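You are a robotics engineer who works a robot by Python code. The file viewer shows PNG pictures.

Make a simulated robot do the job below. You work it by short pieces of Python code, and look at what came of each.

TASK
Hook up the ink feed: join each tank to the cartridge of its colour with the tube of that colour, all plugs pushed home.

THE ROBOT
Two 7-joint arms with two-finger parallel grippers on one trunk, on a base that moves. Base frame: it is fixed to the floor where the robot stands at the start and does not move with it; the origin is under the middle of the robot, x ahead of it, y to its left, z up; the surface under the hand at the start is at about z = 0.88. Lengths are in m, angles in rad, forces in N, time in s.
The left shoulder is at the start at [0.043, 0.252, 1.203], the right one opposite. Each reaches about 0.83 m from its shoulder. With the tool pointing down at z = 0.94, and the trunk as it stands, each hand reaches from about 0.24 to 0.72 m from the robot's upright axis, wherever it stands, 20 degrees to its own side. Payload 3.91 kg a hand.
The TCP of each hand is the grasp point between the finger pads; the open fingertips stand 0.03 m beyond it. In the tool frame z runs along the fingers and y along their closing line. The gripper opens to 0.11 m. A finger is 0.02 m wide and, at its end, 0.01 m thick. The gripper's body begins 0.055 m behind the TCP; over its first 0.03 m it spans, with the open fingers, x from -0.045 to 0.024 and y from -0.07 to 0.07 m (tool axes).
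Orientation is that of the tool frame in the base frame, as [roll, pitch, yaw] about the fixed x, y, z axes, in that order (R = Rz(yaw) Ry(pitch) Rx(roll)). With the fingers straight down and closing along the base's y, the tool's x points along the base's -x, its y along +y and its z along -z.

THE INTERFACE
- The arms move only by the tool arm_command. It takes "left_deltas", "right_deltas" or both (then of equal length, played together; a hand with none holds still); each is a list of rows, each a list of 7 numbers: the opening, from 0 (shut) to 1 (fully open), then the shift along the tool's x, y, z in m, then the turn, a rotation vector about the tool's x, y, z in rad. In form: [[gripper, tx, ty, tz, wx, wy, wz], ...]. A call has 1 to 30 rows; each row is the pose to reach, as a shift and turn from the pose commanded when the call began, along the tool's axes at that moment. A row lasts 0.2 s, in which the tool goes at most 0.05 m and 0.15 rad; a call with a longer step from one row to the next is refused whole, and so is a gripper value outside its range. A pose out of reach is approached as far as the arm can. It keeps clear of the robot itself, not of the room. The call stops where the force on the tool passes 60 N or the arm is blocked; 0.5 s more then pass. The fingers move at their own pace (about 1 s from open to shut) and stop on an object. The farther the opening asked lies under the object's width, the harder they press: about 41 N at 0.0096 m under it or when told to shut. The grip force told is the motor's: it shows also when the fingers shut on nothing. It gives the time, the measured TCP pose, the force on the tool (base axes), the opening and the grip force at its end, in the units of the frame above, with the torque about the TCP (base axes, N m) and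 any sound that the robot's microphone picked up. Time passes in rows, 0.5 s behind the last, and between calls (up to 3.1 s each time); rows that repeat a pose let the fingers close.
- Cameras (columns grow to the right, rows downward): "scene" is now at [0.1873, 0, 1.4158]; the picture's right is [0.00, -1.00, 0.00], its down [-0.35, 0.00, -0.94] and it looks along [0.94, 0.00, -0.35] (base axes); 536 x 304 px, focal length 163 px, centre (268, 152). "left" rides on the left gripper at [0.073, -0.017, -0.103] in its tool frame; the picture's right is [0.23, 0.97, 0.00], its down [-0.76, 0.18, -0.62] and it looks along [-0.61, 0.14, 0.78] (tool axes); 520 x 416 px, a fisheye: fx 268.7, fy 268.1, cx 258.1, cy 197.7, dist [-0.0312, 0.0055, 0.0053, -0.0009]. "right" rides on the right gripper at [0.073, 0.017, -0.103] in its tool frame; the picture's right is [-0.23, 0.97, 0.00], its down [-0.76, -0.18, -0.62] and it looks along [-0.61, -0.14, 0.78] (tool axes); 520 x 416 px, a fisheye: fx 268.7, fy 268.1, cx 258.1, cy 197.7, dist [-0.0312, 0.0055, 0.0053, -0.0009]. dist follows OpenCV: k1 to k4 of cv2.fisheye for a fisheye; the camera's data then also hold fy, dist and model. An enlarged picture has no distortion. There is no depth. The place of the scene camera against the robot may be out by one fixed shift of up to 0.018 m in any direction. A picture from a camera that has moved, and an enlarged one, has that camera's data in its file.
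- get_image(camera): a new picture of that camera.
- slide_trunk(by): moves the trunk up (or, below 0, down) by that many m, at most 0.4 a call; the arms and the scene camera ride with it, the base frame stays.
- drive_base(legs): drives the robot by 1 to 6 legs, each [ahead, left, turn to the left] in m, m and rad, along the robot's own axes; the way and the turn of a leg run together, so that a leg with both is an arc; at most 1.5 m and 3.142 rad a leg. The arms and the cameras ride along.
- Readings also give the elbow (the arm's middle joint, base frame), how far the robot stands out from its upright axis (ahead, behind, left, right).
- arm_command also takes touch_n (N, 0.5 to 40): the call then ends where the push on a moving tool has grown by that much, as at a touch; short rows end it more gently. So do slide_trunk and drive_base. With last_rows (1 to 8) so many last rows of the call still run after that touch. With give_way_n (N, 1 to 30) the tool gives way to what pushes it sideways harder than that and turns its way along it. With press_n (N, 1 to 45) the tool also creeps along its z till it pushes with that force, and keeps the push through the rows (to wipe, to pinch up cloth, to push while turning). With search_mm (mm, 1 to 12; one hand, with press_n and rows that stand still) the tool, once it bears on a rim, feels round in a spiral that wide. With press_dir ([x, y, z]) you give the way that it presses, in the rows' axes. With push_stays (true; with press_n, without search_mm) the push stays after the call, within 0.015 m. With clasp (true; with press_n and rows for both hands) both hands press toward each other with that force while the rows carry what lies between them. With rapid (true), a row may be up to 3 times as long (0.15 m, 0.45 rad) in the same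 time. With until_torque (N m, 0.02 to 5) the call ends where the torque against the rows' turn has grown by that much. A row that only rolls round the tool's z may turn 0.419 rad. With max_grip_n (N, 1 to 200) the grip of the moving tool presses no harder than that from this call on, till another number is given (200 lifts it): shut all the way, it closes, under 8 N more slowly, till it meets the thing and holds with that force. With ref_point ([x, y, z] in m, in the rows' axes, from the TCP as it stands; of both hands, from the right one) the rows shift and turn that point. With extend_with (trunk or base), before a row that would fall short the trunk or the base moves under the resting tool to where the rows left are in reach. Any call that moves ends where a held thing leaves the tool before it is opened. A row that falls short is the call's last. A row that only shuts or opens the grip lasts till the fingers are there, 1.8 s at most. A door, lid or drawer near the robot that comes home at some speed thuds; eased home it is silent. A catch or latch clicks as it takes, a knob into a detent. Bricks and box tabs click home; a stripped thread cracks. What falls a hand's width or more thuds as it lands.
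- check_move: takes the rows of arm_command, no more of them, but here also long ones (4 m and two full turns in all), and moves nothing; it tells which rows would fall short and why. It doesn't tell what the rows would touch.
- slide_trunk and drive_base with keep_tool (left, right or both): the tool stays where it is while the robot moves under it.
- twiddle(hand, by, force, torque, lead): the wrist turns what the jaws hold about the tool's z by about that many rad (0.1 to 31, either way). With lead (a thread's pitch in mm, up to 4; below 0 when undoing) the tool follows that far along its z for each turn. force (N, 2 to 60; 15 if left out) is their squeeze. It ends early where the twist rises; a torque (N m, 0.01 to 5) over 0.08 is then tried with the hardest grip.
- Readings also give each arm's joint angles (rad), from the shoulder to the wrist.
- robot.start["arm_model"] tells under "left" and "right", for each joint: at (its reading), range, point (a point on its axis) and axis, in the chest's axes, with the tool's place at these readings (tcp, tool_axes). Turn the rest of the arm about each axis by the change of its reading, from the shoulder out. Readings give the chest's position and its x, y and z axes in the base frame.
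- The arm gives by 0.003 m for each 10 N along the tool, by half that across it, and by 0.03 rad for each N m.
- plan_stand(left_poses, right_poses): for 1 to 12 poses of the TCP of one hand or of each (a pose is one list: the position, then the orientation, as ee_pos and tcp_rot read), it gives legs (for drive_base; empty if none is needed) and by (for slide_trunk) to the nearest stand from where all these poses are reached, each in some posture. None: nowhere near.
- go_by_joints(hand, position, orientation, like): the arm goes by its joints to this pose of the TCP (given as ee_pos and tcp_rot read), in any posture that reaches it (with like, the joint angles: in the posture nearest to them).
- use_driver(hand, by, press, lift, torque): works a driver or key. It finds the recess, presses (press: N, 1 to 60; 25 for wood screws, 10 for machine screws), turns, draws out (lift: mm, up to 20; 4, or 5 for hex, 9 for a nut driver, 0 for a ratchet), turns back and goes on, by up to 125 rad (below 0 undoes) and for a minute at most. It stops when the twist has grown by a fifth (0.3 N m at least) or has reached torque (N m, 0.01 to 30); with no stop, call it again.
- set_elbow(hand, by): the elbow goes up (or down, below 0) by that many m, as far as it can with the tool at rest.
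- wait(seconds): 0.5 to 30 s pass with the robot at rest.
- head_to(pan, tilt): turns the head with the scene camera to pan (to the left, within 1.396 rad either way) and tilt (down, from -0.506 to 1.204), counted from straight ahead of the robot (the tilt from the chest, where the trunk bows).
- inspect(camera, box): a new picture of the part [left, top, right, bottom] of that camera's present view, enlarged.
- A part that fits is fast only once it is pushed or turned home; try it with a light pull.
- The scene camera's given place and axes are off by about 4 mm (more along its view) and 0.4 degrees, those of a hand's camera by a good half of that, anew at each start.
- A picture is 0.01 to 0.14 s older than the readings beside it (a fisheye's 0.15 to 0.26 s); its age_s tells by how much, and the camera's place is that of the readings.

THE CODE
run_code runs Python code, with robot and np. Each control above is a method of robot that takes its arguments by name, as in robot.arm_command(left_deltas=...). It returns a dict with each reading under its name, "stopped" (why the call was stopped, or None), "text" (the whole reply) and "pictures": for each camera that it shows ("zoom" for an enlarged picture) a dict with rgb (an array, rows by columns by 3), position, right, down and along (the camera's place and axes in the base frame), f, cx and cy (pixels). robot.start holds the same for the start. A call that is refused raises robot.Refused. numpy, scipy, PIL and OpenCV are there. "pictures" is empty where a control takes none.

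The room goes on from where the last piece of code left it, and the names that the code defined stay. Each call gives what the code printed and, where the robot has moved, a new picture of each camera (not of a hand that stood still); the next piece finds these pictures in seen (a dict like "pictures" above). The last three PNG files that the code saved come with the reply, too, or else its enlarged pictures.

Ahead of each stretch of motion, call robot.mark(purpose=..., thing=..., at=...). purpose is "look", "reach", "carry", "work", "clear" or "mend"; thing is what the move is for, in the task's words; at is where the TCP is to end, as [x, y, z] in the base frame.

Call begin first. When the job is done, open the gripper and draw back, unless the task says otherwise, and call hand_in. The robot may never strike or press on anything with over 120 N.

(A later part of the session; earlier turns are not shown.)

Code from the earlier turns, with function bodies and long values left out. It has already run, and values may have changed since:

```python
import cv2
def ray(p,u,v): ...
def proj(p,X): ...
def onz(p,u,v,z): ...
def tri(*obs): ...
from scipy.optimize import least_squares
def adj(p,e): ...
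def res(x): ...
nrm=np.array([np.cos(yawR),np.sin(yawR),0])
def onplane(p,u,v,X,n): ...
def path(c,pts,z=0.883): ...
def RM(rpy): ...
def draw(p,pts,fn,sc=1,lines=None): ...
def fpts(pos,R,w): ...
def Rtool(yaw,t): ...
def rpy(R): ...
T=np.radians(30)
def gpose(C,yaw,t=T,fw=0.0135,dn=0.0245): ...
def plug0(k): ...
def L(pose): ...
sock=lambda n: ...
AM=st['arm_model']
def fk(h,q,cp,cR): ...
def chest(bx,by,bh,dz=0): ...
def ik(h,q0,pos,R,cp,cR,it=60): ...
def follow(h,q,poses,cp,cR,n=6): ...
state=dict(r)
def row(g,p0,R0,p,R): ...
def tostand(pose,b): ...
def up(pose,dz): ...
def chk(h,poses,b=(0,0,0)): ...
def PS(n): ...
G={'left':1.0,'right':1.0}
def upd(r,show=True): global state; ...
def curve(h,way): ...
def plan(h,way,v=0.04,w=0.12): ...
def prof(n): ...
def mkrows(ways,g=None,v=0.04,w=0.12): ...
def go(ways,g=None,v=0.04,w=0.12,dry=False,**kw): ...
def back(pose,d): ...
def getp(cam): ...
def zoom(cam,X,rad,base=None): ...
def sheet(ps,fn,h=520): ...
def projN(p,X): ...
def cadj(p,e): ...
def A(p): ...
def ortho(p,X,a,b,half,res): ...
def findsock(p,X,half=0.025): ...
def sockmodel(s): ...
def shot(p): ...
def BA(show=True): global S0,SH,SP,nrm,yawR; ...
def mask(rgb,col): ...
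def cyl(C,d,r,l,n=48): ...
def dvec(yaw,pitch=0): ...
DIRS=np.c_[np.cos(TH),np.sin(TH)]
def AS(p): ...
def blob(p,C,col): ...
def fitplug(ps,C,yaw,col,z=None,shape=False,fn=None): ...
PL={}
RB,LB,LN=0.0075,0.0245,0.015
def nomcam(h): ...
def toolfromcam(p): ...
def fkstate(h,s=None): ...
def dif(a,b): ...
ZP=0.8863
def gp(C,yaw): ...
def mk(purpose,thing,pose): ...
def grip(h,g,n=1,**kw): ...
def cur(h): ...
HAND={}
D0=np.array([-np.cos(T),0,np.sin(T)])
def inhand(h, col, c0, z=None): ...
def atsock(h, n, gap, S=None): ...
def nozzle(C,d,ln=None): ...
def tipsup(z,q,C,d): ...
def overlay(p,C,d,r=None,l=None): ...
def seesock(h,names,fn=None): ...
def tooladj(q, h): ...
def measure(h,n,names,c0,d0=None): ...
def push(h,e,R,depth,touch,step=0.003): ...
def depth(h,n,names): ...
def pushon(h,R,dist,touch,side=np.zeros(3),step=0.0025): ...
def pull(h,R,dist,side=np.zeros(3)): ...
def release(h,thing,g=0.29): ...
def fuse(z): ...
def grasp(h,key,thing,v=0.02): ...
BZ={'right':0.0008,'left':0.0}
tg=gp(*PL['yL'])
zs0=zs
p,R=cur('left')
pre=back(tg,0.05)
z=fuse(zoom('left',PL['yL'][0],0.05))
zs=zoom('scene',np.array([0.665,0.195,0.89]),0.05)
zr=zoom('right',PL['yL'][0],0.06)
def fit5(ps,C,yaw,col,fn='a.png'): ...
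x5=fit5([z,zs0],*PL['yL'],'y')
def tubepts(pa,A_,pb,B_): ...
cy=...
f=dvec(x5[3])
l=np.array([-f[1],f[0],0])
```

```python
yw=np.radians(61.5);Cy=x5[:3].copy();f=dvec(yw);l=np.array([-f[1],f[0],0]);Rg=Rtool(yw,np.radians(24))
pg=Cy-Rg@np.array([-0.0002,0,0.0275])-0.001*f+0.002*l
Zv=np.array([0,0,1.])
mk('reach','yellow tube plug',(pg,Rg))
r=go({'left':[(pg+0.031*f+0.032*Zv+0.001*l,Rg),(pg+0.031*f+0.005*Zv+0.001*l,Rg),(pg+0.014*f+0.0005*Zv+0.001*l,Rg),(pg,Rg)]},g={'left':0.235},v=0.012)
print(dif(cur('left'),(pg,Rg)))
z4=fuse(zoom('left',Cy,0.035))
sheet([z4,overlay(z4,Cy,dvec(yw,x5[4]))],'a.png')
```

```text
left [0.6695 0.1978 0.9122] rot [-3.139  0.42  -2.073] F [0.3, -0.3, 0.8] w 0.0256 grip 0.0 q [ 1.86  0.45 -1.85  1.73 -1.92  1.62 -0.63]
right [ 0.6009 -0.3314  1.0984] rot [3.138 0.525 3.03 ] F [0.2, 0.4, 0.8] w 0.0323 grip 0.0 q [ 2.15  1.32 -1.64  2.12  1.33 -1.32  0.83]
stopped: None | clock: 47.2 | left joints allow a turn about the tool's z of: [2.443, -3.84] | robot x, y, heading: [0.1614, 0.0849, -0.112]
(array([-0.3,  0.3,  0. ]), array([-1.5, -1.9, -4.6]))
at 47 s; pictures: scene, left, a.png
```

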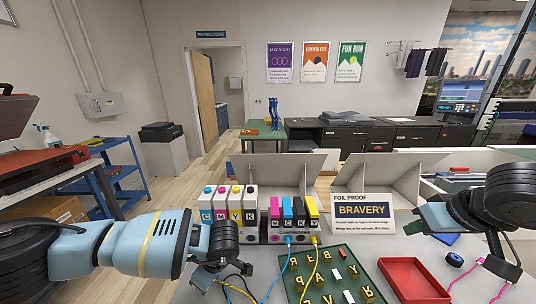

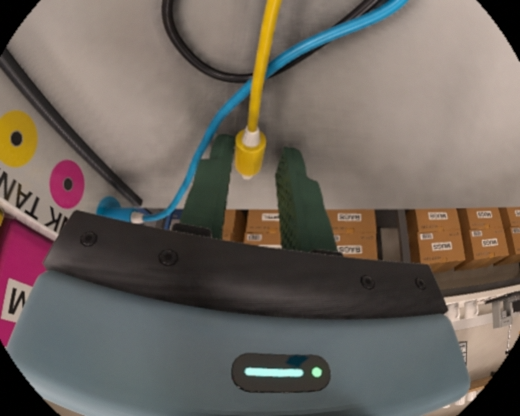

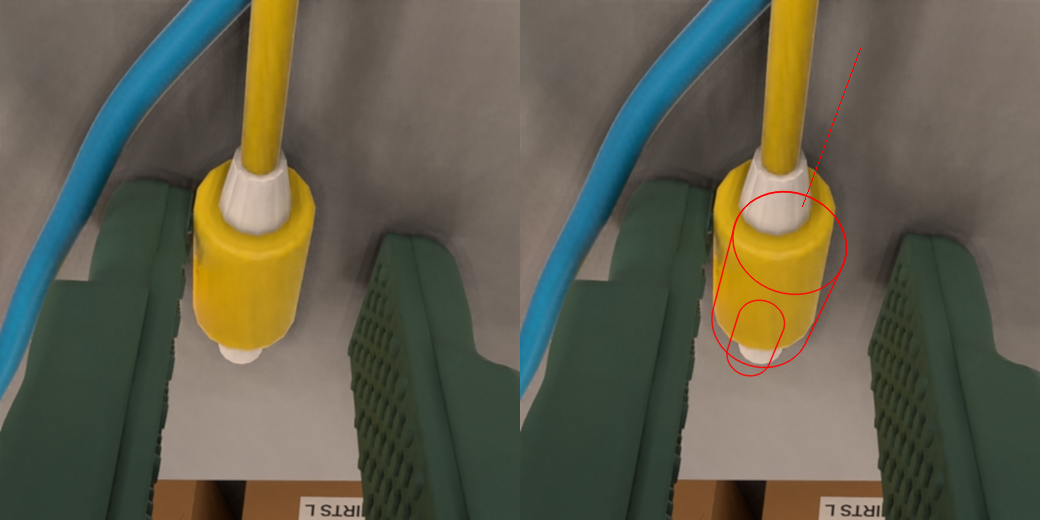

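```python
ZT=ZP-RB
def fit1(p,C,yaw,pitch,col):
    q=AS(p);s,px=blob(p,C,col);st_,al,ppm=tipsup(p,q,C,dvec(yaw,pitch))
    ax=projN(q,C+0.01*dvec(yaw))-projN(q,C);ax/=np.linalg.norm(ax);use=DIRS@ax>-0.9
    def res(x):
        d=dvec(x[3],x[4]);pts=cyl(x[:3],d,RB,LB)
        return np.r_[((projN(q,pts)@DIRS.T).max(0)-s)[use]/(0.25*ppm),((projN(q,nozzle(x[:3],d))@DIRS.T).max(0)-st_)[al>0.6]/(0.25*ppm),(pts[:,2].min()-ZT)/0.0002]
    s_=least_squares(res,np.r_[C,yaw,pitch],loss='soft_l1',x_scale=[.001,.001,.001,.02,.02]);x=s_.x
    print('plug',x[:3],'yaw,pitch',np.degrees(x[3:]),'rms',np.sqrt(np.mean(s_.fun**2)).round(2));return x
x5=fit1(z4,Cy-0.003*f,yw+0.1,-0.1,'y')
P,R=cur('left');print('in tool',R.T@(x5[:3]-P),R.T@dvec(x5[3],x5[4]))
sheet([overlay(z4,x5[:3],dvec(x5[3],x5[4]))],'a.png')
```

```text
plug [0.6765 0.2014 0.8875] yaw,pitch [68.018 -5.211] rms 0.42
in tool [ 0.0043 -0.0041  0.0254] [-0.8668  0.1178  0.4846]
at 47 s; pictures: a.png
```

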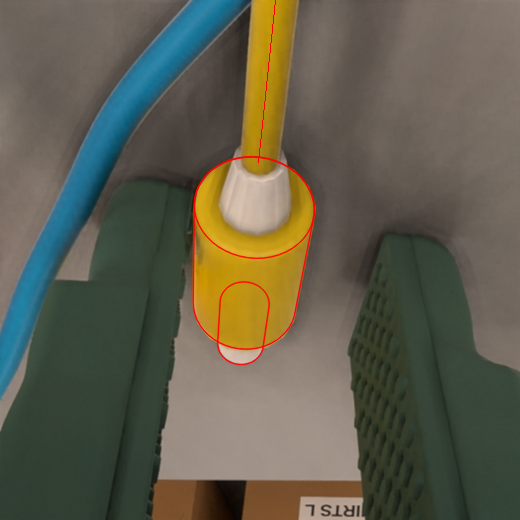

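```python
Rg=Rtool(np.radians(67),np.radians(24.5));f=dvec(np.radians(67));l=np.array([-f[1],f[0],0])
pg=x5[:3]-Rg@np.array([-0.0002,0,0.0277])-0.002*f
r=go({'left':[(P-0.003*l,R),(pg,Rg)]},v=0.005)
z4=fuse(zoom('left',x5[:3],0.035))
x5=fit1(z4,x5[:3],x5[3],x5[4],'y')
P,R=cur('left');print('in tool',R.T@(x5[:3]-P),R.T@dvec(x5[3],x5[4]))
sheet([overlay(z4,x5[:3],dvec(x5[3],x5[4]))],'a.png')
```

```text
left [0.6718 0.1896 0.9122] rot [-3.142  0.425 -1.968] F [0.0, 0.0, -0.4] w 0.0256 grip 0.1 q [ 1.84  0.41 -1.83  1.67 -1.89  1.65 -0.56]
right [ 0.6008 -0.3315  1.0984] rot [3.138 0.525 3.03 ] F [0.4, -0.1, -0.4] w 0.0323 grip 0.1 q [ 2.15  1.32 -1.64  2.12  1.33 -1.32  0.84]
stopped: None | clock: 48.2 | left joints allow a turn about the tool's z of: [2.443, -3.665] | robot x, y, heading: [0.1614, 0.0849, -0.112]
plug [0.6782 0.1975 0.8874] yaw,pitch [71.0699 -5.8435] rms 0.53
in tool [ 0.0008 -0.003   0.0264] [-0.863   0.0663  0.5009]
at 48 s; pictures: scene, left, a.png
```

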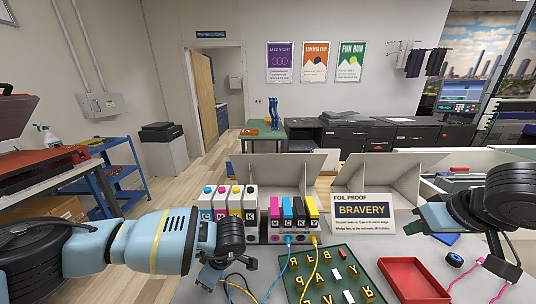

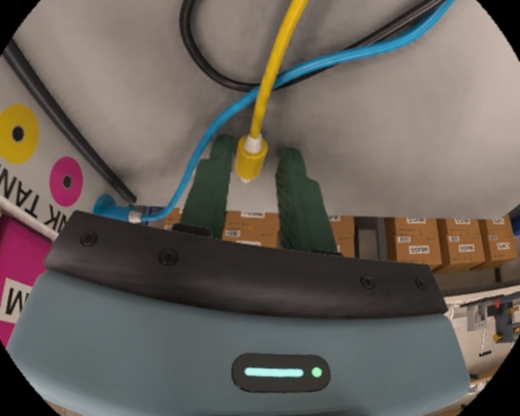

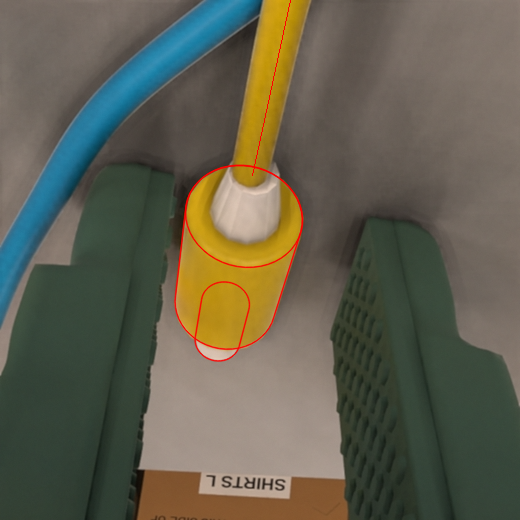

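```python
dl=R.T@(-0.0025*f)
G['left']=0.0
r=upd(robot.arm_command(left_deltas=[[0.235]+[float(a) for a in dl]+[0,0,0],[0.0]+[float(a) for a in dl]+[0,0,0]]))
def inhand2(h,col,c0,d0,z=None):
    # in-hand pose from the nozzle's tip and the body's rear rim
    p=getp(h);p['cam']=h;tp,tR=toolfromcam(p);z=zoom(h,tp+tR@c0,0.024,base=p);q=A(z);C=tp+tR@c0;d=tR@d0
    s,al,ppm=tipsup(z,q,C,d)
    def res(x):return np.r_[((projN(q,nozzle(tp+tR@(c0+x),d))@DIRS.T).max(0)-s)[al>0.6]/ppm/0.4,x/[0.001,0.0005,0.001]]
    x=least_squares(res,np.zeros(3),x_scale=0.001,loss='soft_l1').x;c=c0+x;HAND[h]=(c,d0)
    print('c',c,'finger corner behind body front by %.1f mm'%(1e3*(LB/2-(np.array([-0.01,0,0.03])-c)@d0)))
    sheet([z,overlay(z,tp+tR@c,d)],'a.png')
inhand2('left','y',np.array([-0.0012,0,0.0277]),D0)
```

```text
left [0.6689 0.1868 0.9129] rot [-3.142  0.425 -1.968] F [1.5, 0.3, 0.6] w 0.0131 grip 40.8 q [ 1.84  0.4  -1.83  1.67 -1.89  1.66 -0.55]
right [ 0.6008 -0.3316  1.0985] rot [3.138 0.525 3.03 ] F [-0.4, -0.3, -0.9] w 0.0323 grip 0.1 q [ 2.15  1.32 -1.64  2.12  1.33 -1.32  0.83]
stopped: None | clock: 48.8 | left joints allow a turn about the tool's z of: [2.443, -3.665] | robot x, y, heading: [0.1614, 0.0849, -0.112]
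c [-0.0017  0.0006  0.0272] finger corner behind body front by 3.6 mm
at 49 s; pictures: scene, left, a.png
```

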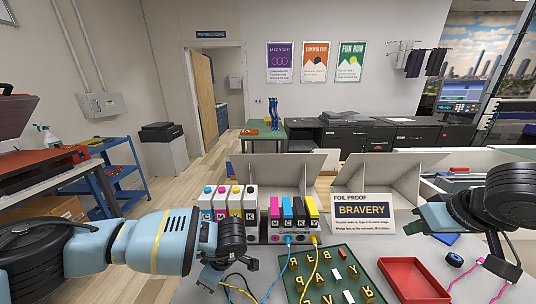

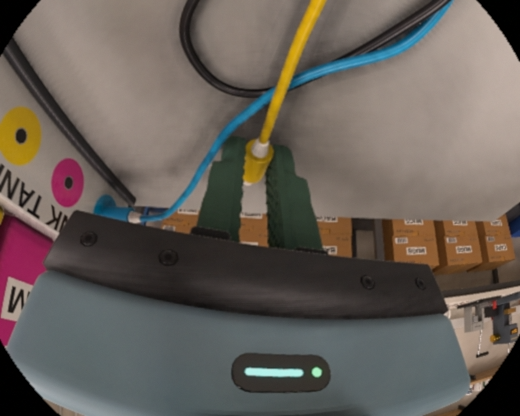

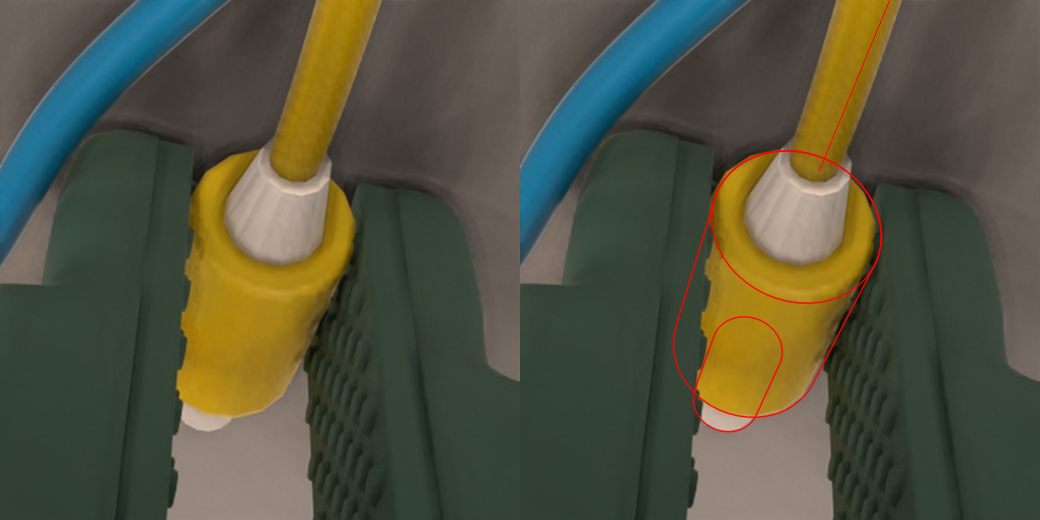

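```python
pre=atsock('left','tY',0.009);p,R=cur('left')
mk('carry','yellow tube plug to the yellow tank',pre)
r=go({'left':[(p+[-0.005,0.0,0.075],R),(pre[0]-0.015*nrm+[0,0,0.05],pre[1]),pre]},v=0.03)
e,R=measure('left','tY',['tM','tK','cM'],*HAND['left'])
```

```text
left [0.7335 0.1321 0.9327] rot [3.141 0.523 3.029] F [0.4, 0.1, -0.6] w 0.013 grip 40.9 q [ 1.92  0.47 -1.91  1.73 -2.17  1.14 -1.67]
right [ 0.6009 -0.3315  1.0985] rot [3.138 0.525 3.03 ] F [-0.4, 0.8, -0.6] w 0.0323 grip 0.1 q [ 2.14  1.31 -1.64  2.12  1.32 -1.31  0.84]
stopped: None | clock: 52.2 | left joints allow a turn about the tool's z of: [1.571, -5.411] | robot x, y, heading: [0.1614, 0.0849, -0.112]
shot corr [ 3.8  3.4 -8.9 -0.9 13.9 -3.6] res [  1.9   0.2 -27.1  -1.1   0.8   1. ]
c [-0.0015  0.001   0.0272] gap 19.0 left -6.1 up -3.9 mm pitch -0.1 yaw err 0.7
at 52 s; pictures: scene, left, a.png
```

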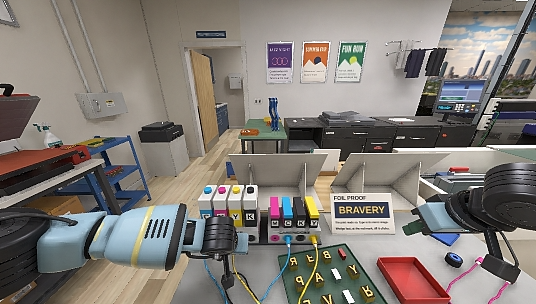

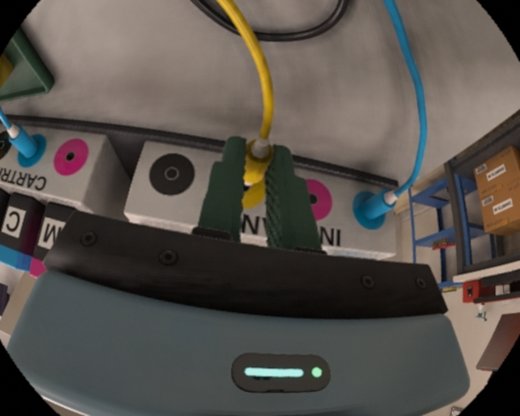

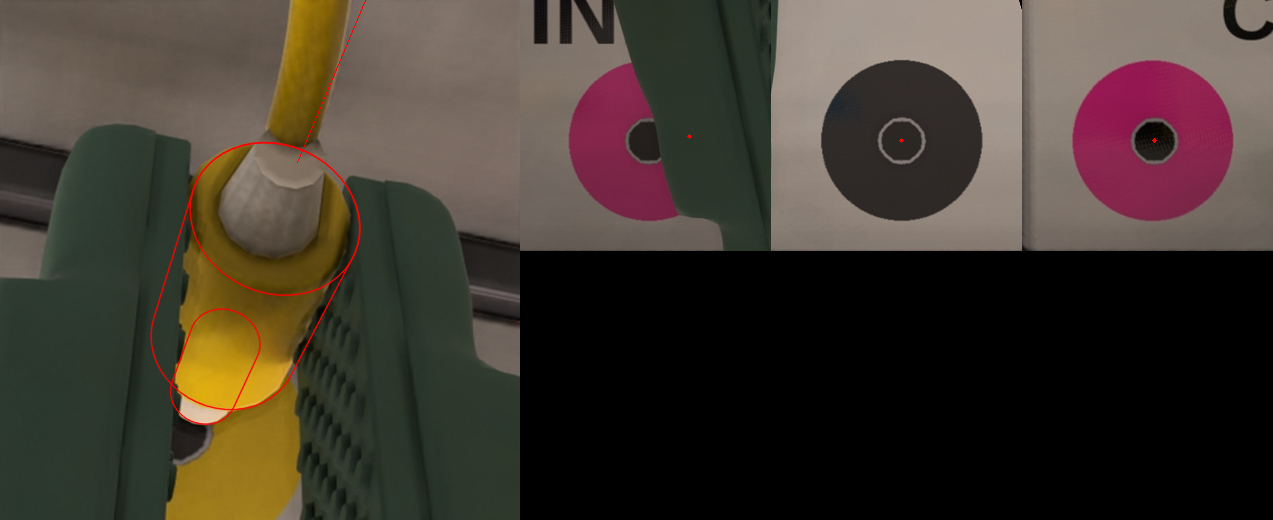

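```python
HAND['left']=(np.array([-0.0017,0.0003,0.0272]),D0)
e,R=measure('left','tY',['tK','cM'],*HAND['left'])
print(getp('left')['age_s'],dif(cur('left'),pre))
```

```text
shot corr [ 0.4  2.8 -0.2 -0.6 -0.  -0.2] res [ 0.1  0.1 -0.1  0. ]
c [-0.0015  0.0009  0.0272] gap 10.3 left -1.6 up -0.7 mm pitch -0.0 yaw err -0.1
0.184 (array([-1.8,  1.1, -1.2]), array([ 1.8,  0.3, -2.6]))
at 52 s; pictures: a.png
```

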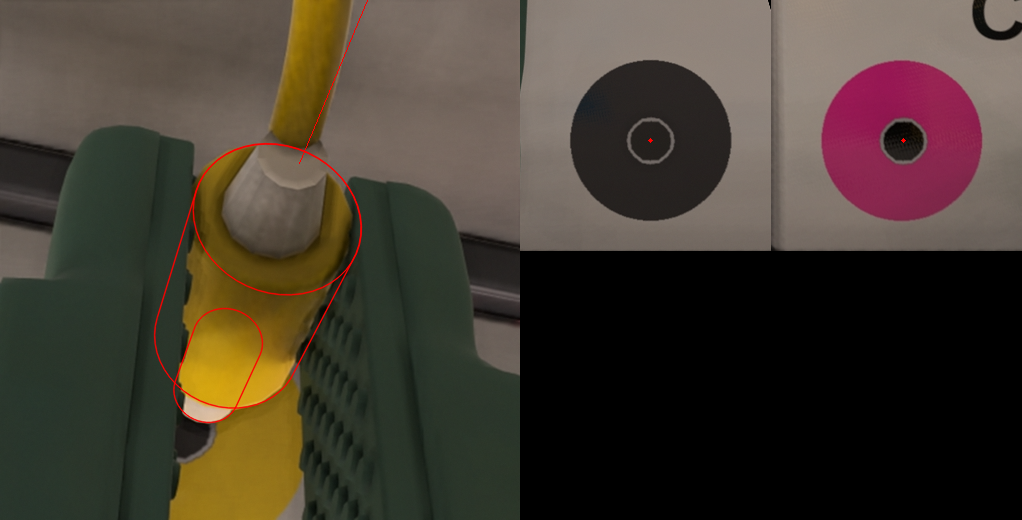

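```python
upd(robot.wait(seconds=0.5))
HAND['left']=(np.array([-0.0017,0.0003,0.0272]),D0)
e,R=measure('left','tY',['tK','cM'],*HAND['left'])
print(dif(cur('left'),pre))
```

```text
left [0.7333 0.1323 0.9327] rot [-3.141  0.521  3.031] F [0.5, 0.2, -0.1] w 0.013 grip 40.7 q [ 1.92  0.47 -1.91  1.73 -2.16  1.14 -1.66]
right [ 0.6009 -0.3316  1.0984] rot [3.138 0.525 3.03 ] F [0.4, 0.1, 1.4] w 0.0323 grip 0.0 q [ 2.14  1.31 -1.64  2.11  1.32 -1.31  0.84]
stopped: None | clock: 52.7 | robot x, y, heading: [0.1614, 0.0849, -0.112]
shot corr [ 0.6  0.3  0.6 -0.1  0.3 -0.2] res [ 0.  -0.1  0.   0.1]
c [-0.0015  0.0009  0.0272] gap 10.6 left -1.8 up 2.0 mm pitch -0.1 yaw err -0.0
(array([-2. ,  1.2, -1.2]), array([ 1. ,  1.9, -0.8]))
at 53 s; pictures: scene, a.png
```

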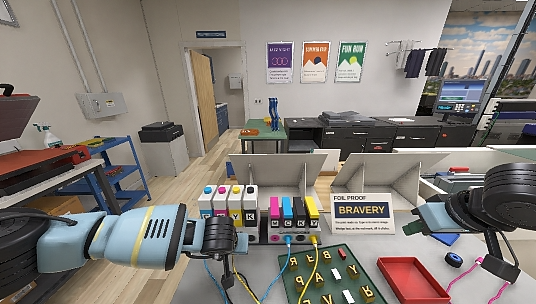

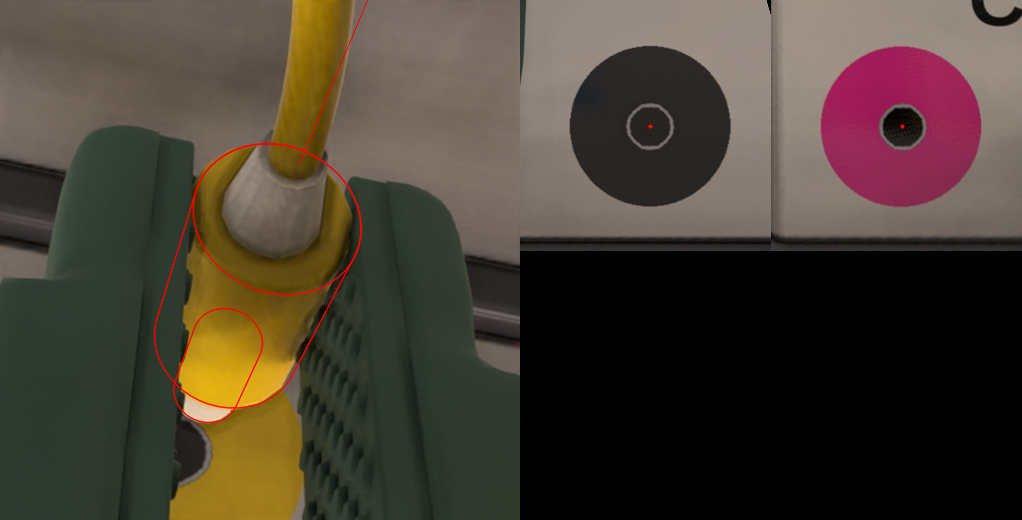

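```python
lat=np.array([-nrm[1],nrm[0],0]);BZ['left']=0.0004
e=e+0.0011*lat-[0,0,0.0003]
mk('work','yellow plug into the yellow tank',atsock('left','tY',-LN))
r=push('left',e,R,LN+0.005,22)
def relief(r,h):
    F=np.array(r[h+'_contact_force']);return np.clip(F@lat*0.00016,-0.001,0.001)*lat+np.array([0,0,np.clip(F[2]*0.00015,-0.001,0.001)])
if 'snap' in r['text'] and r['stopped'] is None:
    r=pull('left',R,0.0065,side=relief(r,'left'))
e,R=depth('left','tY',['tK','cM'])
```

```text
left [0.7593 0.129  0.9359] rot [-3.141  0.515  3.029] F [-12.9, 2.0, 3.1] w 0.013 grip 40.9 q [ 1.91  0.43 -1.89  1.61 -2.11  1.1  -1.76]
right [ 0.6003 -0.3308  1.0992] rot [3.138 0.527 3.03 ] F [0.7, -0.6, 0.3] w 0.0323 grip 0.0 q [ 2.14  1.31 -1.64  2.11  1.32 -1.31  0.84]
stopped: None | clock: 55.2 | left joints allow a turn about the tool's z of: [1.396, -5.411] | robot x, y, heading: [0.1613, 0.0849, -0.112] | heard: snap
F along -13.0 left 0.6 up 3.1 [0.02, 0.18, 0.02]
left [0.7591 0.1291 0.9356] rot [-3.141  0.521  3.03 ] F [0.7, -1.5, -0.4] w 0.013 grip 41.1 q [ 1.92  0.44 -1.89  1.63 -2.12  1.1  -1.74]
right [ 0.6016 -0.3323  1.0991] rot [3.138 0.525 3.03 ] F [-0.9, -0.6, 0.9] w 0.0323 grip 0.0 q [ 2.14  1.31 -1.64  2.12  1.32 -1.31  0.84]
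stopped: None | clock: 56.1 | left joints allow a turn about the tool's z of: [1.396, -5.411] | robot x, y, heading: [0.1615, 0.0848, -0.112]
F along 0.9 left -1.4 up -0.4 [-0.05, 0.02, -0.09]
shot corr [ 1.  -1.4  0.8  0.2  0.4  0.7] res [-0.   0.1  0.1 -0.2]
depth 14.4 left -0.3 up -0.0
at 56 s; pictures: scene, left, a.png
```

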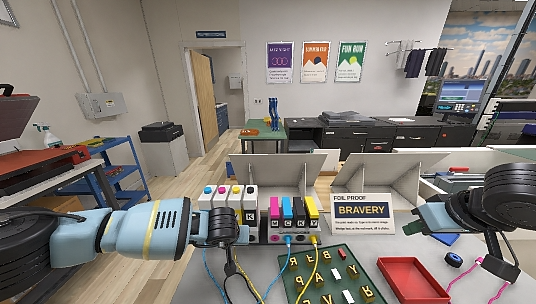

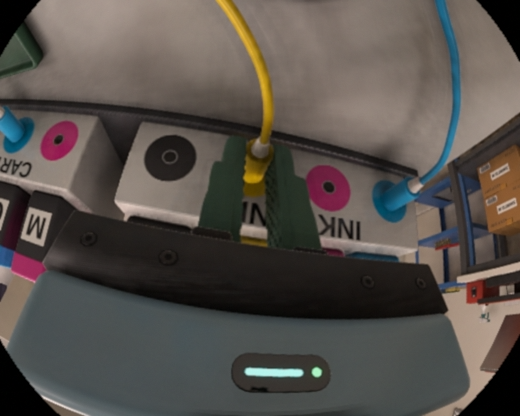

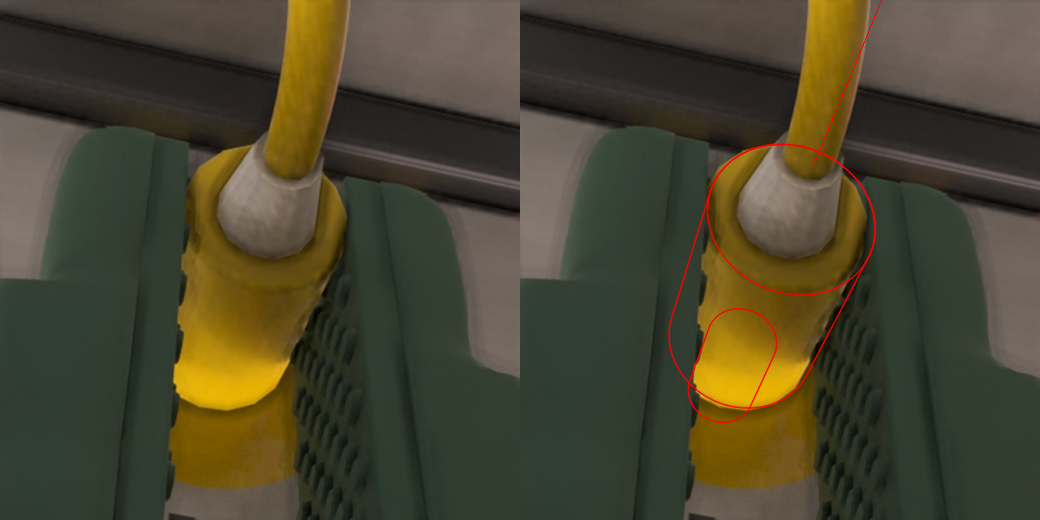

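```python
r=pull('left',R,0.0013)
e,R=depth('left','tY',['tK','cM'])
mk('look','black tube plugs',cur('left'))
r=upd(robot.head_to(pan=0.0,tilt=0.95))
print(r['head pan, tilt'])
zs=zoom('scene',np.array([0.55,0.04,0.887]),0.16);sheet([zs],'a.png')
```

```text
left [0.7591 0.1292 0.9355] rot [-3.141  0.523  3.027] F [1.5, -3.0, -0.7] w 0.013 grip 40.5 q [ 1.91  0.44 -1.89  1.63 -2.13  1.1  -1.74]
right [ 0.6019 -0.3323  1.0989] rot [3.138 0.525 3.03 ] F [0.3, 0.8, 0.6] w 0.0323 grip 0.1 q [ 2.14  1.31 -1.64  2.11  1.32 -1.31  0.84]
stopped: None | clock: 57.0 | left joints allow a turn about the tool's z of: [1.571, -5.411] | robot x, y, heading: [0.1614, 0.0849, -0.112]
F along 1.8 left -2.8 up -0.7 [-0.07, -0.03, -0.08]
shot corr [ 0.6  0.1 -0.3 -0.  -0.   0.4] res [ 0.   0.2 -0.  -0.1]
depth 14.3 left -0.3 up -0.1
left [0.759  0.1292 0.9355] rot [-3.139  0.525  3.03 ] F [3.6, -3.8, -1.0] w 0.013 grip 41.6 q [ 1.91  0.44 -1.89  1.63 -2.13  1.1  -1.74]
right [ 0.6029 -0.3314  1.0986] rot [3.138 0.525 3.03 ] F [-0.4, -0.5, 0.9] w 0.0323 grip 0.0 q [ 2.14  1.31 -1.64  2.12  1.32 -1.31  0.84]
stopped: None | clock: 58.4 | robot x, y, heading: [0.1614, 0.0849, -0.112]
[0.0, 0.948]
at 58 s; pictures: scene, a.png
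```

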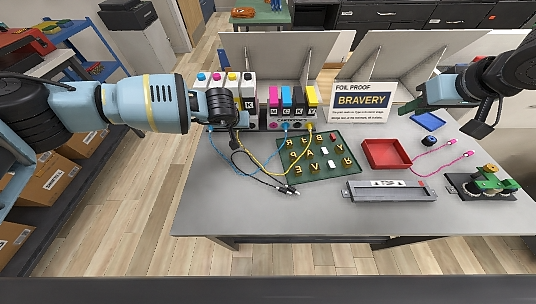

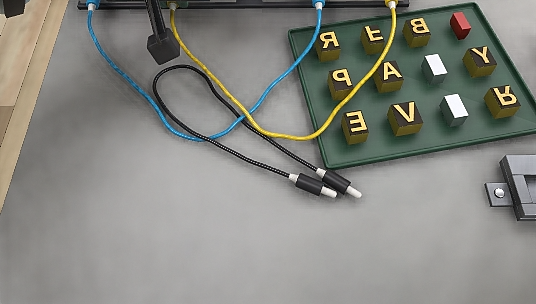

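```python
pS=getp('scene');pS['cam']='scene'
k1=onz(A(zs),337,182,ZP);k2=onz(A(zs),310,186,ZP);print(k1,k2)
zk=zoom('scene',(k1+k2)/2,0.04);zc=zoom('scene',np.array([0.60,0.09,0.887]),0.06)
sheet([cv2.resize(zk['rgb'],None,fx=2,fy=2,interpolation=cv2.INTER_CUBIC)],'a.png');sheet([cv2.resize(zc['rgb'],None,fx=2,fy=2,interpolation=cv2.INTER_CUBIC)],'b.png')
```

```text
[ 0.5137 -0.0289  0.8863] [ 0.5126 -0.0014  0.8863]
at 58 s; pictures: a.png, b.png
```

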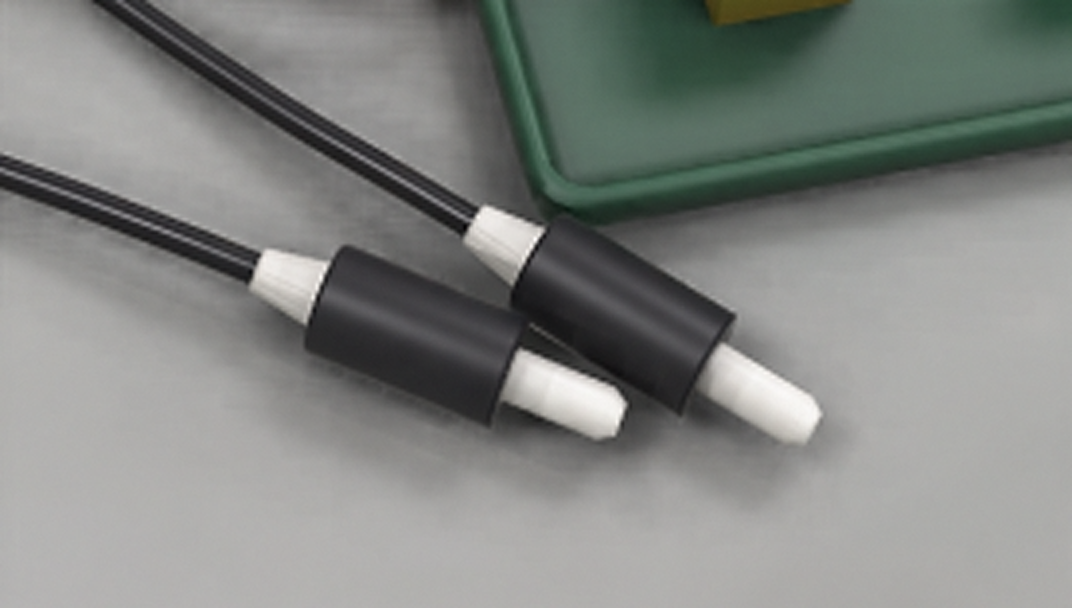

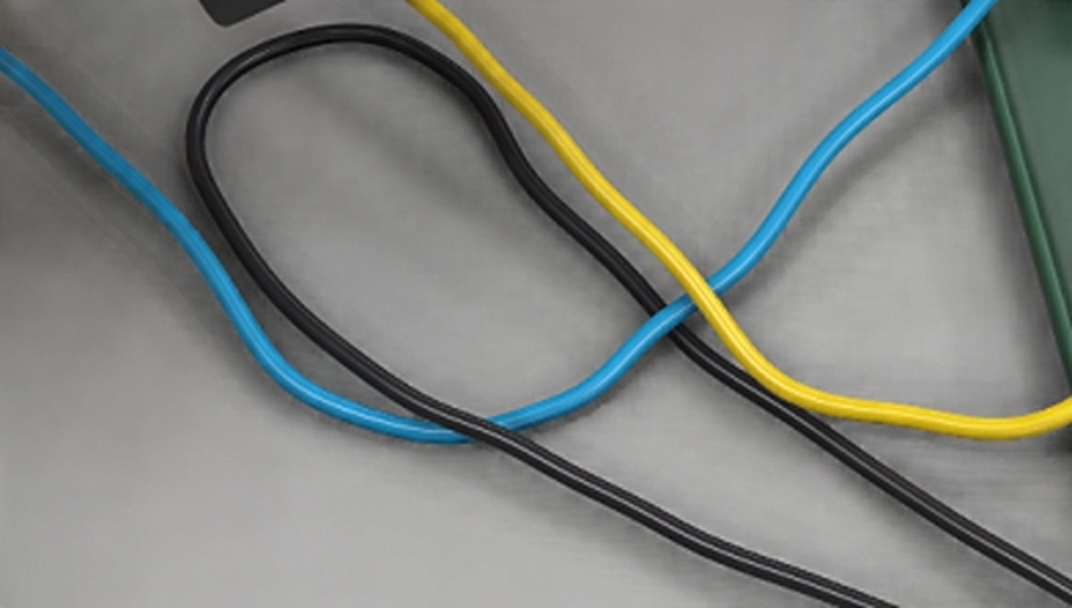

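```python
def fitman(p,tipuv,bootuv,sc=1):
    q=AS(p);a=onz(q,(tipuv[0]+.5)/sc-.5,(tipuv[1]+.5)/sc-.5,ZP);b=onz(q,(bootuv[0]+.5)/sc-.5,(bootuv[1]+.5)/sc-.5,ZP);d=a-b;Ln=np.linalg.norm(d);d/=Ln
    C=(a-d*(LN+LB/2)+b+d*(0.0095+LB/2))/2;print(C,np.degrees(np.arctan2(d[1],d[0])),Ln);return C,np.arctan2(d[1],d[0])
PL['kF']=fitman(zk,(814,431),(474,222),2);PL['kN']=fitman(zk,(622,421),(257,268),2)
sheet([cv2.resize(overlay(zk,PL[k][0],dvec(PL[k][1])),None,fx=1.4,fy=1.4) for k in('kF','kN')],'a.png')
print('tray corner',onz(A(zk),548/2,205/2,0.885),onz(A(zk),1070/2,135/2,0.885),onz(A(zk),470/2,0,0.885))
cpN=np.array(state['chest position']);cRN=np.array(state['chest axes']).T
def allsol(h,pose,cp,cR,n=150,seed=0):
    rng=np.random.default_rng(seed);rg=np.array(AM[h]['range']);out=[]
    for i in range(n):
        q=rng.uniform(rg[:,0],rg[:,1]);q[:4]=np.array([1.8,0.5,-1.8,1.8])+rng.normal(size=4)*[0.6,0.5,0.6,0.3]
        q,e,el=ik(h,np.clip(q,rg[:,0],rg[:,1]),pose[0],pose[1],cp,cR,it=8)
        for _ in range(3):q,e,el=ik(h,q,pose[0],pose[1],cp,cR,it=8)
        if e<0.002:out.append(np.r_[q,el])
    out=np.array(out)
    if len(out)==0:return out
    key=np.round(out[:,9]/0.03)*10+np.sign(out[:,5])+3*np.sign(out[:,6]);_,i=np.unique(key,return_index=True);return out[i]
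for k in('kF','kN'):
    for h in('left','right'):
        print(k,h);print(allsol(h,gp(*PL[k]),cpN,cRN).round(2))
```

```text
[ 0.5141 -0.0282  0.8863] -131.11171089849944 0.04987461217943307
[ 0.5142 -0.0015  0.8863] -120.9231058315385 0.049916944575165004
tray corner [ 0.5304 -0.0218  0.885 ] [ 0.5324 -0.0923  0.885 ] [ 0.5612 -0.0168  0.885 ]
kF left
[[ 1.08  0.12 -0.96  1.71  1.18 -1.71 -0.93  0.47  0.32  0.97]
 [ 1.2   0.19 -1.11  1.71  1.3  -1.57 -0.88  0.5   0.34  1.  ]
 [ 1.12  0.14 -1.    1.71 -1.92  1.66  2.23  0.48  0.33  0.98]
 [ 1.3   0.23 -1.23  1.71  1.39 -1.45 -0.85  0.51  0.35  1.02]
 [ 1.24  0.21 -1.16  1.71 -1.8   1.52  2.27  0.5   0.34  1.01]
 [ 1.36  0.25 -1.3   1.71  1.44 -1.39 -0.84  0.52  0.35  1.04]
 [ 1.4   0.26 -1.35  1.71 -1.66  1.35  2.3   0.53  0.36  1.05]
 [ 1.52  0.28 -1.49  1.71  1.58 -1.22 -0.83  0.54  0.36  1.08]
 [ 1.54  0.28 -1.52  1.71 -1.54  1.19  2.31  0.55  0.36  1.09]
 [ 1.61  0.28 -1.6   1.71  1.66 -1.13 -0.84  0.55  0.36  1.11]
 [ 1.72  0.27 -1.73  1.71  1.75 -1.02 -0.85  0.56  0.36  1.14]
 [ 1.71  0.27 -1.72  1.71 -1.4   1.02  2.29  0.56  0.36  1.13]
 [ 1.83  0.25 -1.86  1.71 -1.28  0.9   2.25  0.56  0.35  1.17]
 [ 1.95  0.2  -2.01  1.71  2.03 -0.77 -0.96  0.57  0.33  1.21]
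 [ 1.92  0.21 -1.97  1.71 -1.16  0.81  2.21  0.57  0.34  1.2 ]
 [ 2.06  0.14 -2.15  1.71  2.22 -0.66 -1.07  0.56  0.32  1.24]
 [ 2.    0.17 -2.07  1.71 -1.03  0.72  2.14  0.57  0.33  1.22]
 [ 2.15  0.07 -2.26  1.71  2.43 -0.57 -1.21  0.56  0.3   1.27]
 [ 2.09  0.12 -2.18  1.71 -0.87  0.63  2.04  0.56  0.31  1.25]
 [ 2.2   0.03 -2.33  1.71  2.58 -0.53 -1.31  0.55  0.28  1.28]
 [ 2.29 -0.06 -2.44  1.71 -0.23  0.48  1.57  0.54  0.26  1.3 ]
 [ 2.29 -0.07 -2.45  1.71 -0.2   0.47  1.55  0.54  0.25  1.31]]
kF right
[[ 1.57  0.19 -1.55  1.63  1.49 -2.01 -2.61  0.49 -0.24  1.09]
 [ 1.57  0.19 -1.55  1.63 -1.65  2.01  0.53  0.49 -0.24  1.09]
 [ 1.67  0.19 -1.67  1.63  1.59 -1.9  -2.6   0.5  -0.24  1.12]
 [ 1.63  0.19 -1.62  1.63 -1.59  1.94  0.54  0.49 -0.24  1.11]
 [ 1.7   0.18 -1.7   1.63  1.61 -1.87 -2.6   0.5  -0.24  1.13]
 [ 1.76  0.17 -1.78  1.63 -1.47  1.81  0.53  0.5  -0.23  1.15]
 [ 1.79  0.17 -1.81  1.63  1.7  -1.77 -2.61  0.5  -0.23  1.16]
 [ 1.86  0.15 -1.89  1.63 -1.38  1.7   0.52  0.51 -0.23  1.18]
 [ 1.92  0.12 -1.97  1.63  1.82 -1.63 -2.64  0.51 -0.22  1.19]
 [ 1.9   0.13 -1.95  1.63 -1.33  1.65  0.5   0.51 -0.22  1.19]
 [ 2.06  0.05 -2.15  1.63  1.97 -1.47 -2.7   0.51 -0.2   1.24]
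 [ 2.08  0.04 -2.17  1.63 -1.15  1.44  0.44  0.51 -0.19  1.24]
 [ 2.15 -0.01 -2.26  1.63  2.08 -1.36 -2.75  0.51 -0.18  1.26]
 [ 2.16 -0.02 -2.27  1.63 -1.05  1.35  0.39  0.51 -0.17  1.27]
 [ 2.21 -0.07 -2.34  1.63 -0.97  1.28  0.34  0.5  -0.16  1.28]
 [ 2.37 -0.26 -2.57  1.63  2.48 -1.09 -2.99  0.48 -0.1   1.32]
 [ 2.32 -0.19 -2.49  1.63 -0.78  1.15  0.23  0.49 -0.12  1.31]]
kN left
[[ 0.93  0.14 -0.81  1.85  1.04 -1.79 -0.82  0.44  0.33  0.94]
 [ 1.02  0.21 -0.92  1.85  1.13 -1.68 -0.76  0.46  0.35  0.96]
 [ 1.04  0.23 -0.95  1.85 -1.98  1.65  2.4   0.46  0.36  0.96]
 [ 1.13  0.29 -1.07  1.85  1.24 -1.54 -0.7   0.48  0.37  0.99]
 [ 1.2   0.32 -1.14  1.85 -1.86  1.47  2.46  0.49  0.38  1.  ]
 [ 1.33  0.37 -1.3   1.85  1.38 -1.33 -0.65  0.52  0.39  1.03]
 [ 1.23  0.33 -1.18  1.85 -1.83  1.44  2.47  0.5   0.39  1.01]
 [ 1.35  0.37 -1.31  1.85  1.39 -1.31 -0.64  0.52  0.39  1.04]
 [ 1.39  0.38 -1.37  1.85 -1.72  1.27  2.51  0.52  0.4   1.05]
 [ 1.47  0.39 -1.46  1.85  1.47 -1.19 -0.62  0.53  0.4   1.07]
 [ 1.52  0.4  -1.51  1.85 -1.64  1.14  2.52  0.54  0.4   1.08]
 [ 1.61  0.4  -1.62  1.85  1.56 -1.05 -0.62  0.55  0.4   1.11]
 [ 1.72  0.38 -1.75  1.85  1.64 -0.94 -0.62  0.55  0.39  1.14]
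 [ 1.68  0.39 -1.7   1.85 -1.53  0.98  2.53  0.55  0.4   1.13]
 [ 1.86  0.35 -1.9   1.85  1.74 -0.8  -0.64  0.56  0.38  1.18]
 [ 1.79  0.37 -1.83  1.85 -1.45  0.86  2.51  0.56  0.39  1.16]
 [ 1.97  0.31 -2.04  1.85  1.86 -0.68 -0.68  0.56  0.37  1.21]
 [ 1.95  0.32 -2.01  1.85 -1.31  0.7   2.47  0.56  0.37  1.2 ]
 [ 2.05  0.26 -2.13  1.85  1.97 -0.59 -0.74  0.56  0.36  1.23]
 [ 2.04  0.27 -2.12  1.85 -1.19  0.6   2.41  0.56  0.36  1.23]
 [ 2.16  0.19 -2.27  1.85  2.18 -0.46 -0.87  0.56  0.33  1.27]
 [ 2.12  0.22 -2.22  1.85 -1.05  0.51  2.33  0.56  0.34  1.26]
 [ 2.26  0.09 -2.39  1.85  2.51 -0.36 -1.12  0.55  0.31  1.3 ]
 [ 2.28  0.07 -2.42  1.85 -0.52  0.34  1.93  0.55  0.3   1.3 ]
 [ 2.32  0.02 -2.48  1.85  2.86 -0.31 -1.42  0.54  0.28  1.32]
 [ 2.35 -0.01 -2.51  1.85 -0.13  0.31  1.6   0.54  0.28  1.32]]
kN right
[[ 1.59  0.09 -1.6   1.6   1.46 -2.01 -2.72  0.49 -0.21  1.1 ]
 [ 1.67  0.09 -1.69  1.6  -1.6   1.93  0.43  0.5  -0.2   1.12]
 [ 1.7   0.09 -1.72  1.6   1.57 -1.89 -2.71  0.5  -0.2   1.13]
 [ 1.75  0.08 -1.78  1.6  -1.52  1.84  0.43  0.51 -0.2   1.14]
 [ 1.8   0.06 -1.83  1.6   1.66 -1.79 -2.72  0.51 -0.2   1.16]
 [ 1.85  0.05 -1.9   1.6  -1.42  1.72  0.42  0.51 -0.19  1.18]
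 [ 1.97 -0.   -2.03  1.6   1.84 -1.59 -2.75  0.51 -0.18  1.21]
 [ 1.9   0.03 -1.95  1.6  -1.38  1.68  0.41  0.51 -0.19  1.19]
 [ 2.04 -0.04 -2.11  1.6   1.91 -1.51 -2.78  0.51 -0.17  1.23]
 [ 1.99 -0.01 -2.05  1.6  -1.28  1.57  0.38  0.51 -0.18  1.22]
 [ 2.12 -0.09 -2.21  1.6   2.02 -1.41 -2.82  0.51 -0.15  1.26]
 [ 2.09 -0.07 -2.17  1.6  -1.17  1.45  0.34  0.51 -0.16  1.25]
 [ 2.31 -0.26 -2.44  1.6  -0.84  1.19  0.17  0.49 -0.1   1.3 ]
 [ 2.33 -0.29 -2.47  1.6   2.35 -1.16 -3.    0.48 -0.09  1.31]
 [ 2.35 -0.31 -2.49  1.6  -0.77  1.14  0.12  0.48 -0.08  1.31]]
at 58 s; pictures: a.png
```

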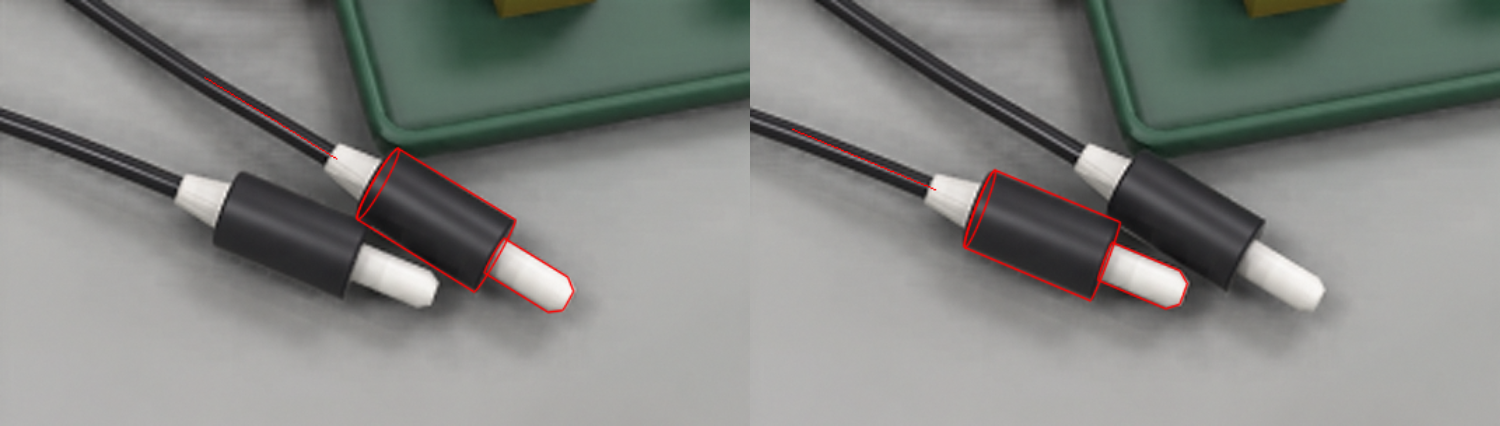

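```python
p,R=cur('left')
Cn,yn=PL['kN'];f=dvec(yn);l=np.array([-f[1],f[0],0])
g0=gp(Cn,yn);k0=(g0[0]-0.028*f-0.0055*l,g0[1])
liftL=(np.array([0.66,0.135,1.06]),Rtool(-0.35,T))
preK=up(back(k0,0.02),0.06)
qa,e_,_=follow('left',state['left_joint angles'],[liftL],cpN,cRN)[0]
qb,e2,_=ik('left',[1.9,0.38,-1.75,1.85,1.64,-0.94,-0.62],*preK,cpN,cRN)
print(qa,e_,qb,e2,preK[0])
for s in np.linspace(0,1,9):
    P,Rr_,pts,_=fk('left',qa+s*(qb-qa),cpN,cRN)
    box=np.array([P+Rr_@[a,b,c] for a in(-0.045,0.024) for b in(-0.08,0.08) for c in(-0.055,-0.12)]+[P+Rr_@[0.1,-0.017,-0.12],P+Rr_@[0,0,0.03]])
    print(P,'wrist',pts[5],'maxx',box[:,0].max().round(3),'minz',box[:,2].min().round(3))
print(follow('left',qb,[k0,g0,up(g0,0.1),atsock('left','cK',0.01),up(atsock('left','cK',0.03),0.1),gp(*PL['kF']),atsock('left','tK',0.01)],cpN,cRN))
```

```text
[ 2.0756  0.6348 -1.6919  2.0801 -1.9623  1.3105 -1.8625] 2.481534507667268e-16 [ 1.7112  0.5085 -1.4979  1.9467  1.7027 -1.1764 -0.6274] 1.945776982574595e-16 [0.5365 0.0464 0.9884]
[0.66  0.135 1.06 ] wrist [0.5707 0.1676 1.2246] maxx 0.698 minz 1.034
[0.5774 0.0709 1.0495] wrist [0.5733 0.1622 1.2162] maxx 0.631 minz 1.023
[0.5231 0.015  1.0926] wrist [0.5757 0.1569 1.2076] maxx 0.627 minz 1.053
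[ 0.5236 -0.0244  1.1524] wrist [0.5779 0.1517 1.1989] maxx 0.646 minz 1.096
[ 0.571  -0.0431  1.1841] wrist [0.5798 0.1466 1.19  ] maxx 0.66 minz 1.124
[ 0.6279 -0.0417  1.1623] wrist [0.5816 0.1417 1.181 ] maxx 0.684 minz 1.078
[ 0.6507 -0.0237  1.096 ] wrist [0.583  0.1369 1.1718] maxx 0.701 minz 1.04
[0.6161 0.0065 1.0236] wrist [0.5843 0.1323 1.1625] maxx 0.675 minz 1.002
[0.5365 0.0464 0.9884] wrist [0.5853 0.1279 1.153 ] maxx 0.647 minz 0.962
[(array([ 1.506 ,  0.4711, -1.4896,  1.8802,  1.5191, -1.1567, -0.6751]), np.float64(2.9203840874227843e-16), array([0.5309, 0.4239, 1.0839])), (array([ 1.4694,  0.3915, -1.4557,  1.8535,  1.4657, -1.1902, -0.6244]), np.float64(1.8386369258694183e-16), array([0.5322, 0.3987, 1.0706])), (array([ 1.6485,  0.3906, -1.367 ,  1.9284,  1.6363, -1.2895, -0.519 ]), np.float64(3.466365407049241e-16), array([0.5515, 0.3967, 1.127 ])), (array([ 1.5828, -0.1633, -1.448 ,  1.1339,  0.7053, -1.4403,  1.3019]), np.float64(2.337219895879753e-16), array([0.5297, 0.215 , 1.1031])), (array([ 1.8531, -0.1239, -1.5159,  1.2895,  0.9869, -1.5289,  1.4092]), np.float64(3.5274398819471594e-16), array([0.5491, 0.2255, 1.1867])), (array([ 1.5857,  0.2787, -1.5709,  1.7056,  1.6342, -1.1524, -0.8356]), np.float64(4.2755663122115373e-16), array([0.5491, 0.3599, 1.0991])), (array([ 1.506 ,  0.3523, -1.3639,  1.6504,  0.7067, -1.4848,  1.2419]), np.float64(4.985055942023698e-16), array([0.5397, 0.3856, 1.0825]))]
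at 58 s; pictures: none, as the robot has not moved
```

```python
release('left','yellow plug',g=0.24)
p,R=cur('left')
r=go({'left':[up(back((p,R),0.06),0.01),liftL]})
mk('reach','black tube plug',g0)
r=upd(robot.go_by_joints(hand='left',position=[float(a) for a in preK[0]],orientation=[float(a) for a in rpy(preK[1])],like=[float(a) for a in qb]))
z=fuse(zoom('left',(PL['kN'][0]+PL['kF'][0])/2-0.01*f,0.05))
sheet([overlay(z,PL[k][0],dvec(PL[k][1])) for k in('kF','kN')],'a.png')
```

```text
left [0.6595 0.1339 1.0575] rot [3.138 0.523 2.794] F [-0.1, 0.1, 0.1] w 0.0261 grip 0.1 q [ 2.14  0.62 -1.77  2.08 -1.95  1.26 -1.83]
right [ 0.6019 -0.3317  1.0982] rot [3.138 0.525 3.03 ] F [-0.3, 0.3, 0.1] w 0.0323 grip 0.0 q [ 2.14  1.32 -1.64  2.11  1.32 -1.31  0.84]
stopped: None | clock: 60.7 | left joints allow a turn about the tool's z of: [1.222, -5.236] | robot x, y, heading: [0.1614, 0.0849, -0.112]
left [0.5358 0.0447 0.9887] rot [-3.136  0.522  1.04 ] F [-1.2, -0.6, 0.1] w 0.0261 grip 0.1 q [ 1.68  0.51 -1.47  1.95  1.69 -1.2  -0.62]
right [ 0.602  -0.3317  1.0983] rot [3.138 0.525 3.03 ] F [0.1, -0.6, -0.1] w 0.0323 grip 0.1 q [ 2.14  1.31 -1.64  2.11  1.32 -1.31  0.84]
stopped: None | clock: 66.6 | robot x, y, heading: [0.1614, 0.0849, -0.112]
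at 67 s; pictures: scene, left, a.png
```

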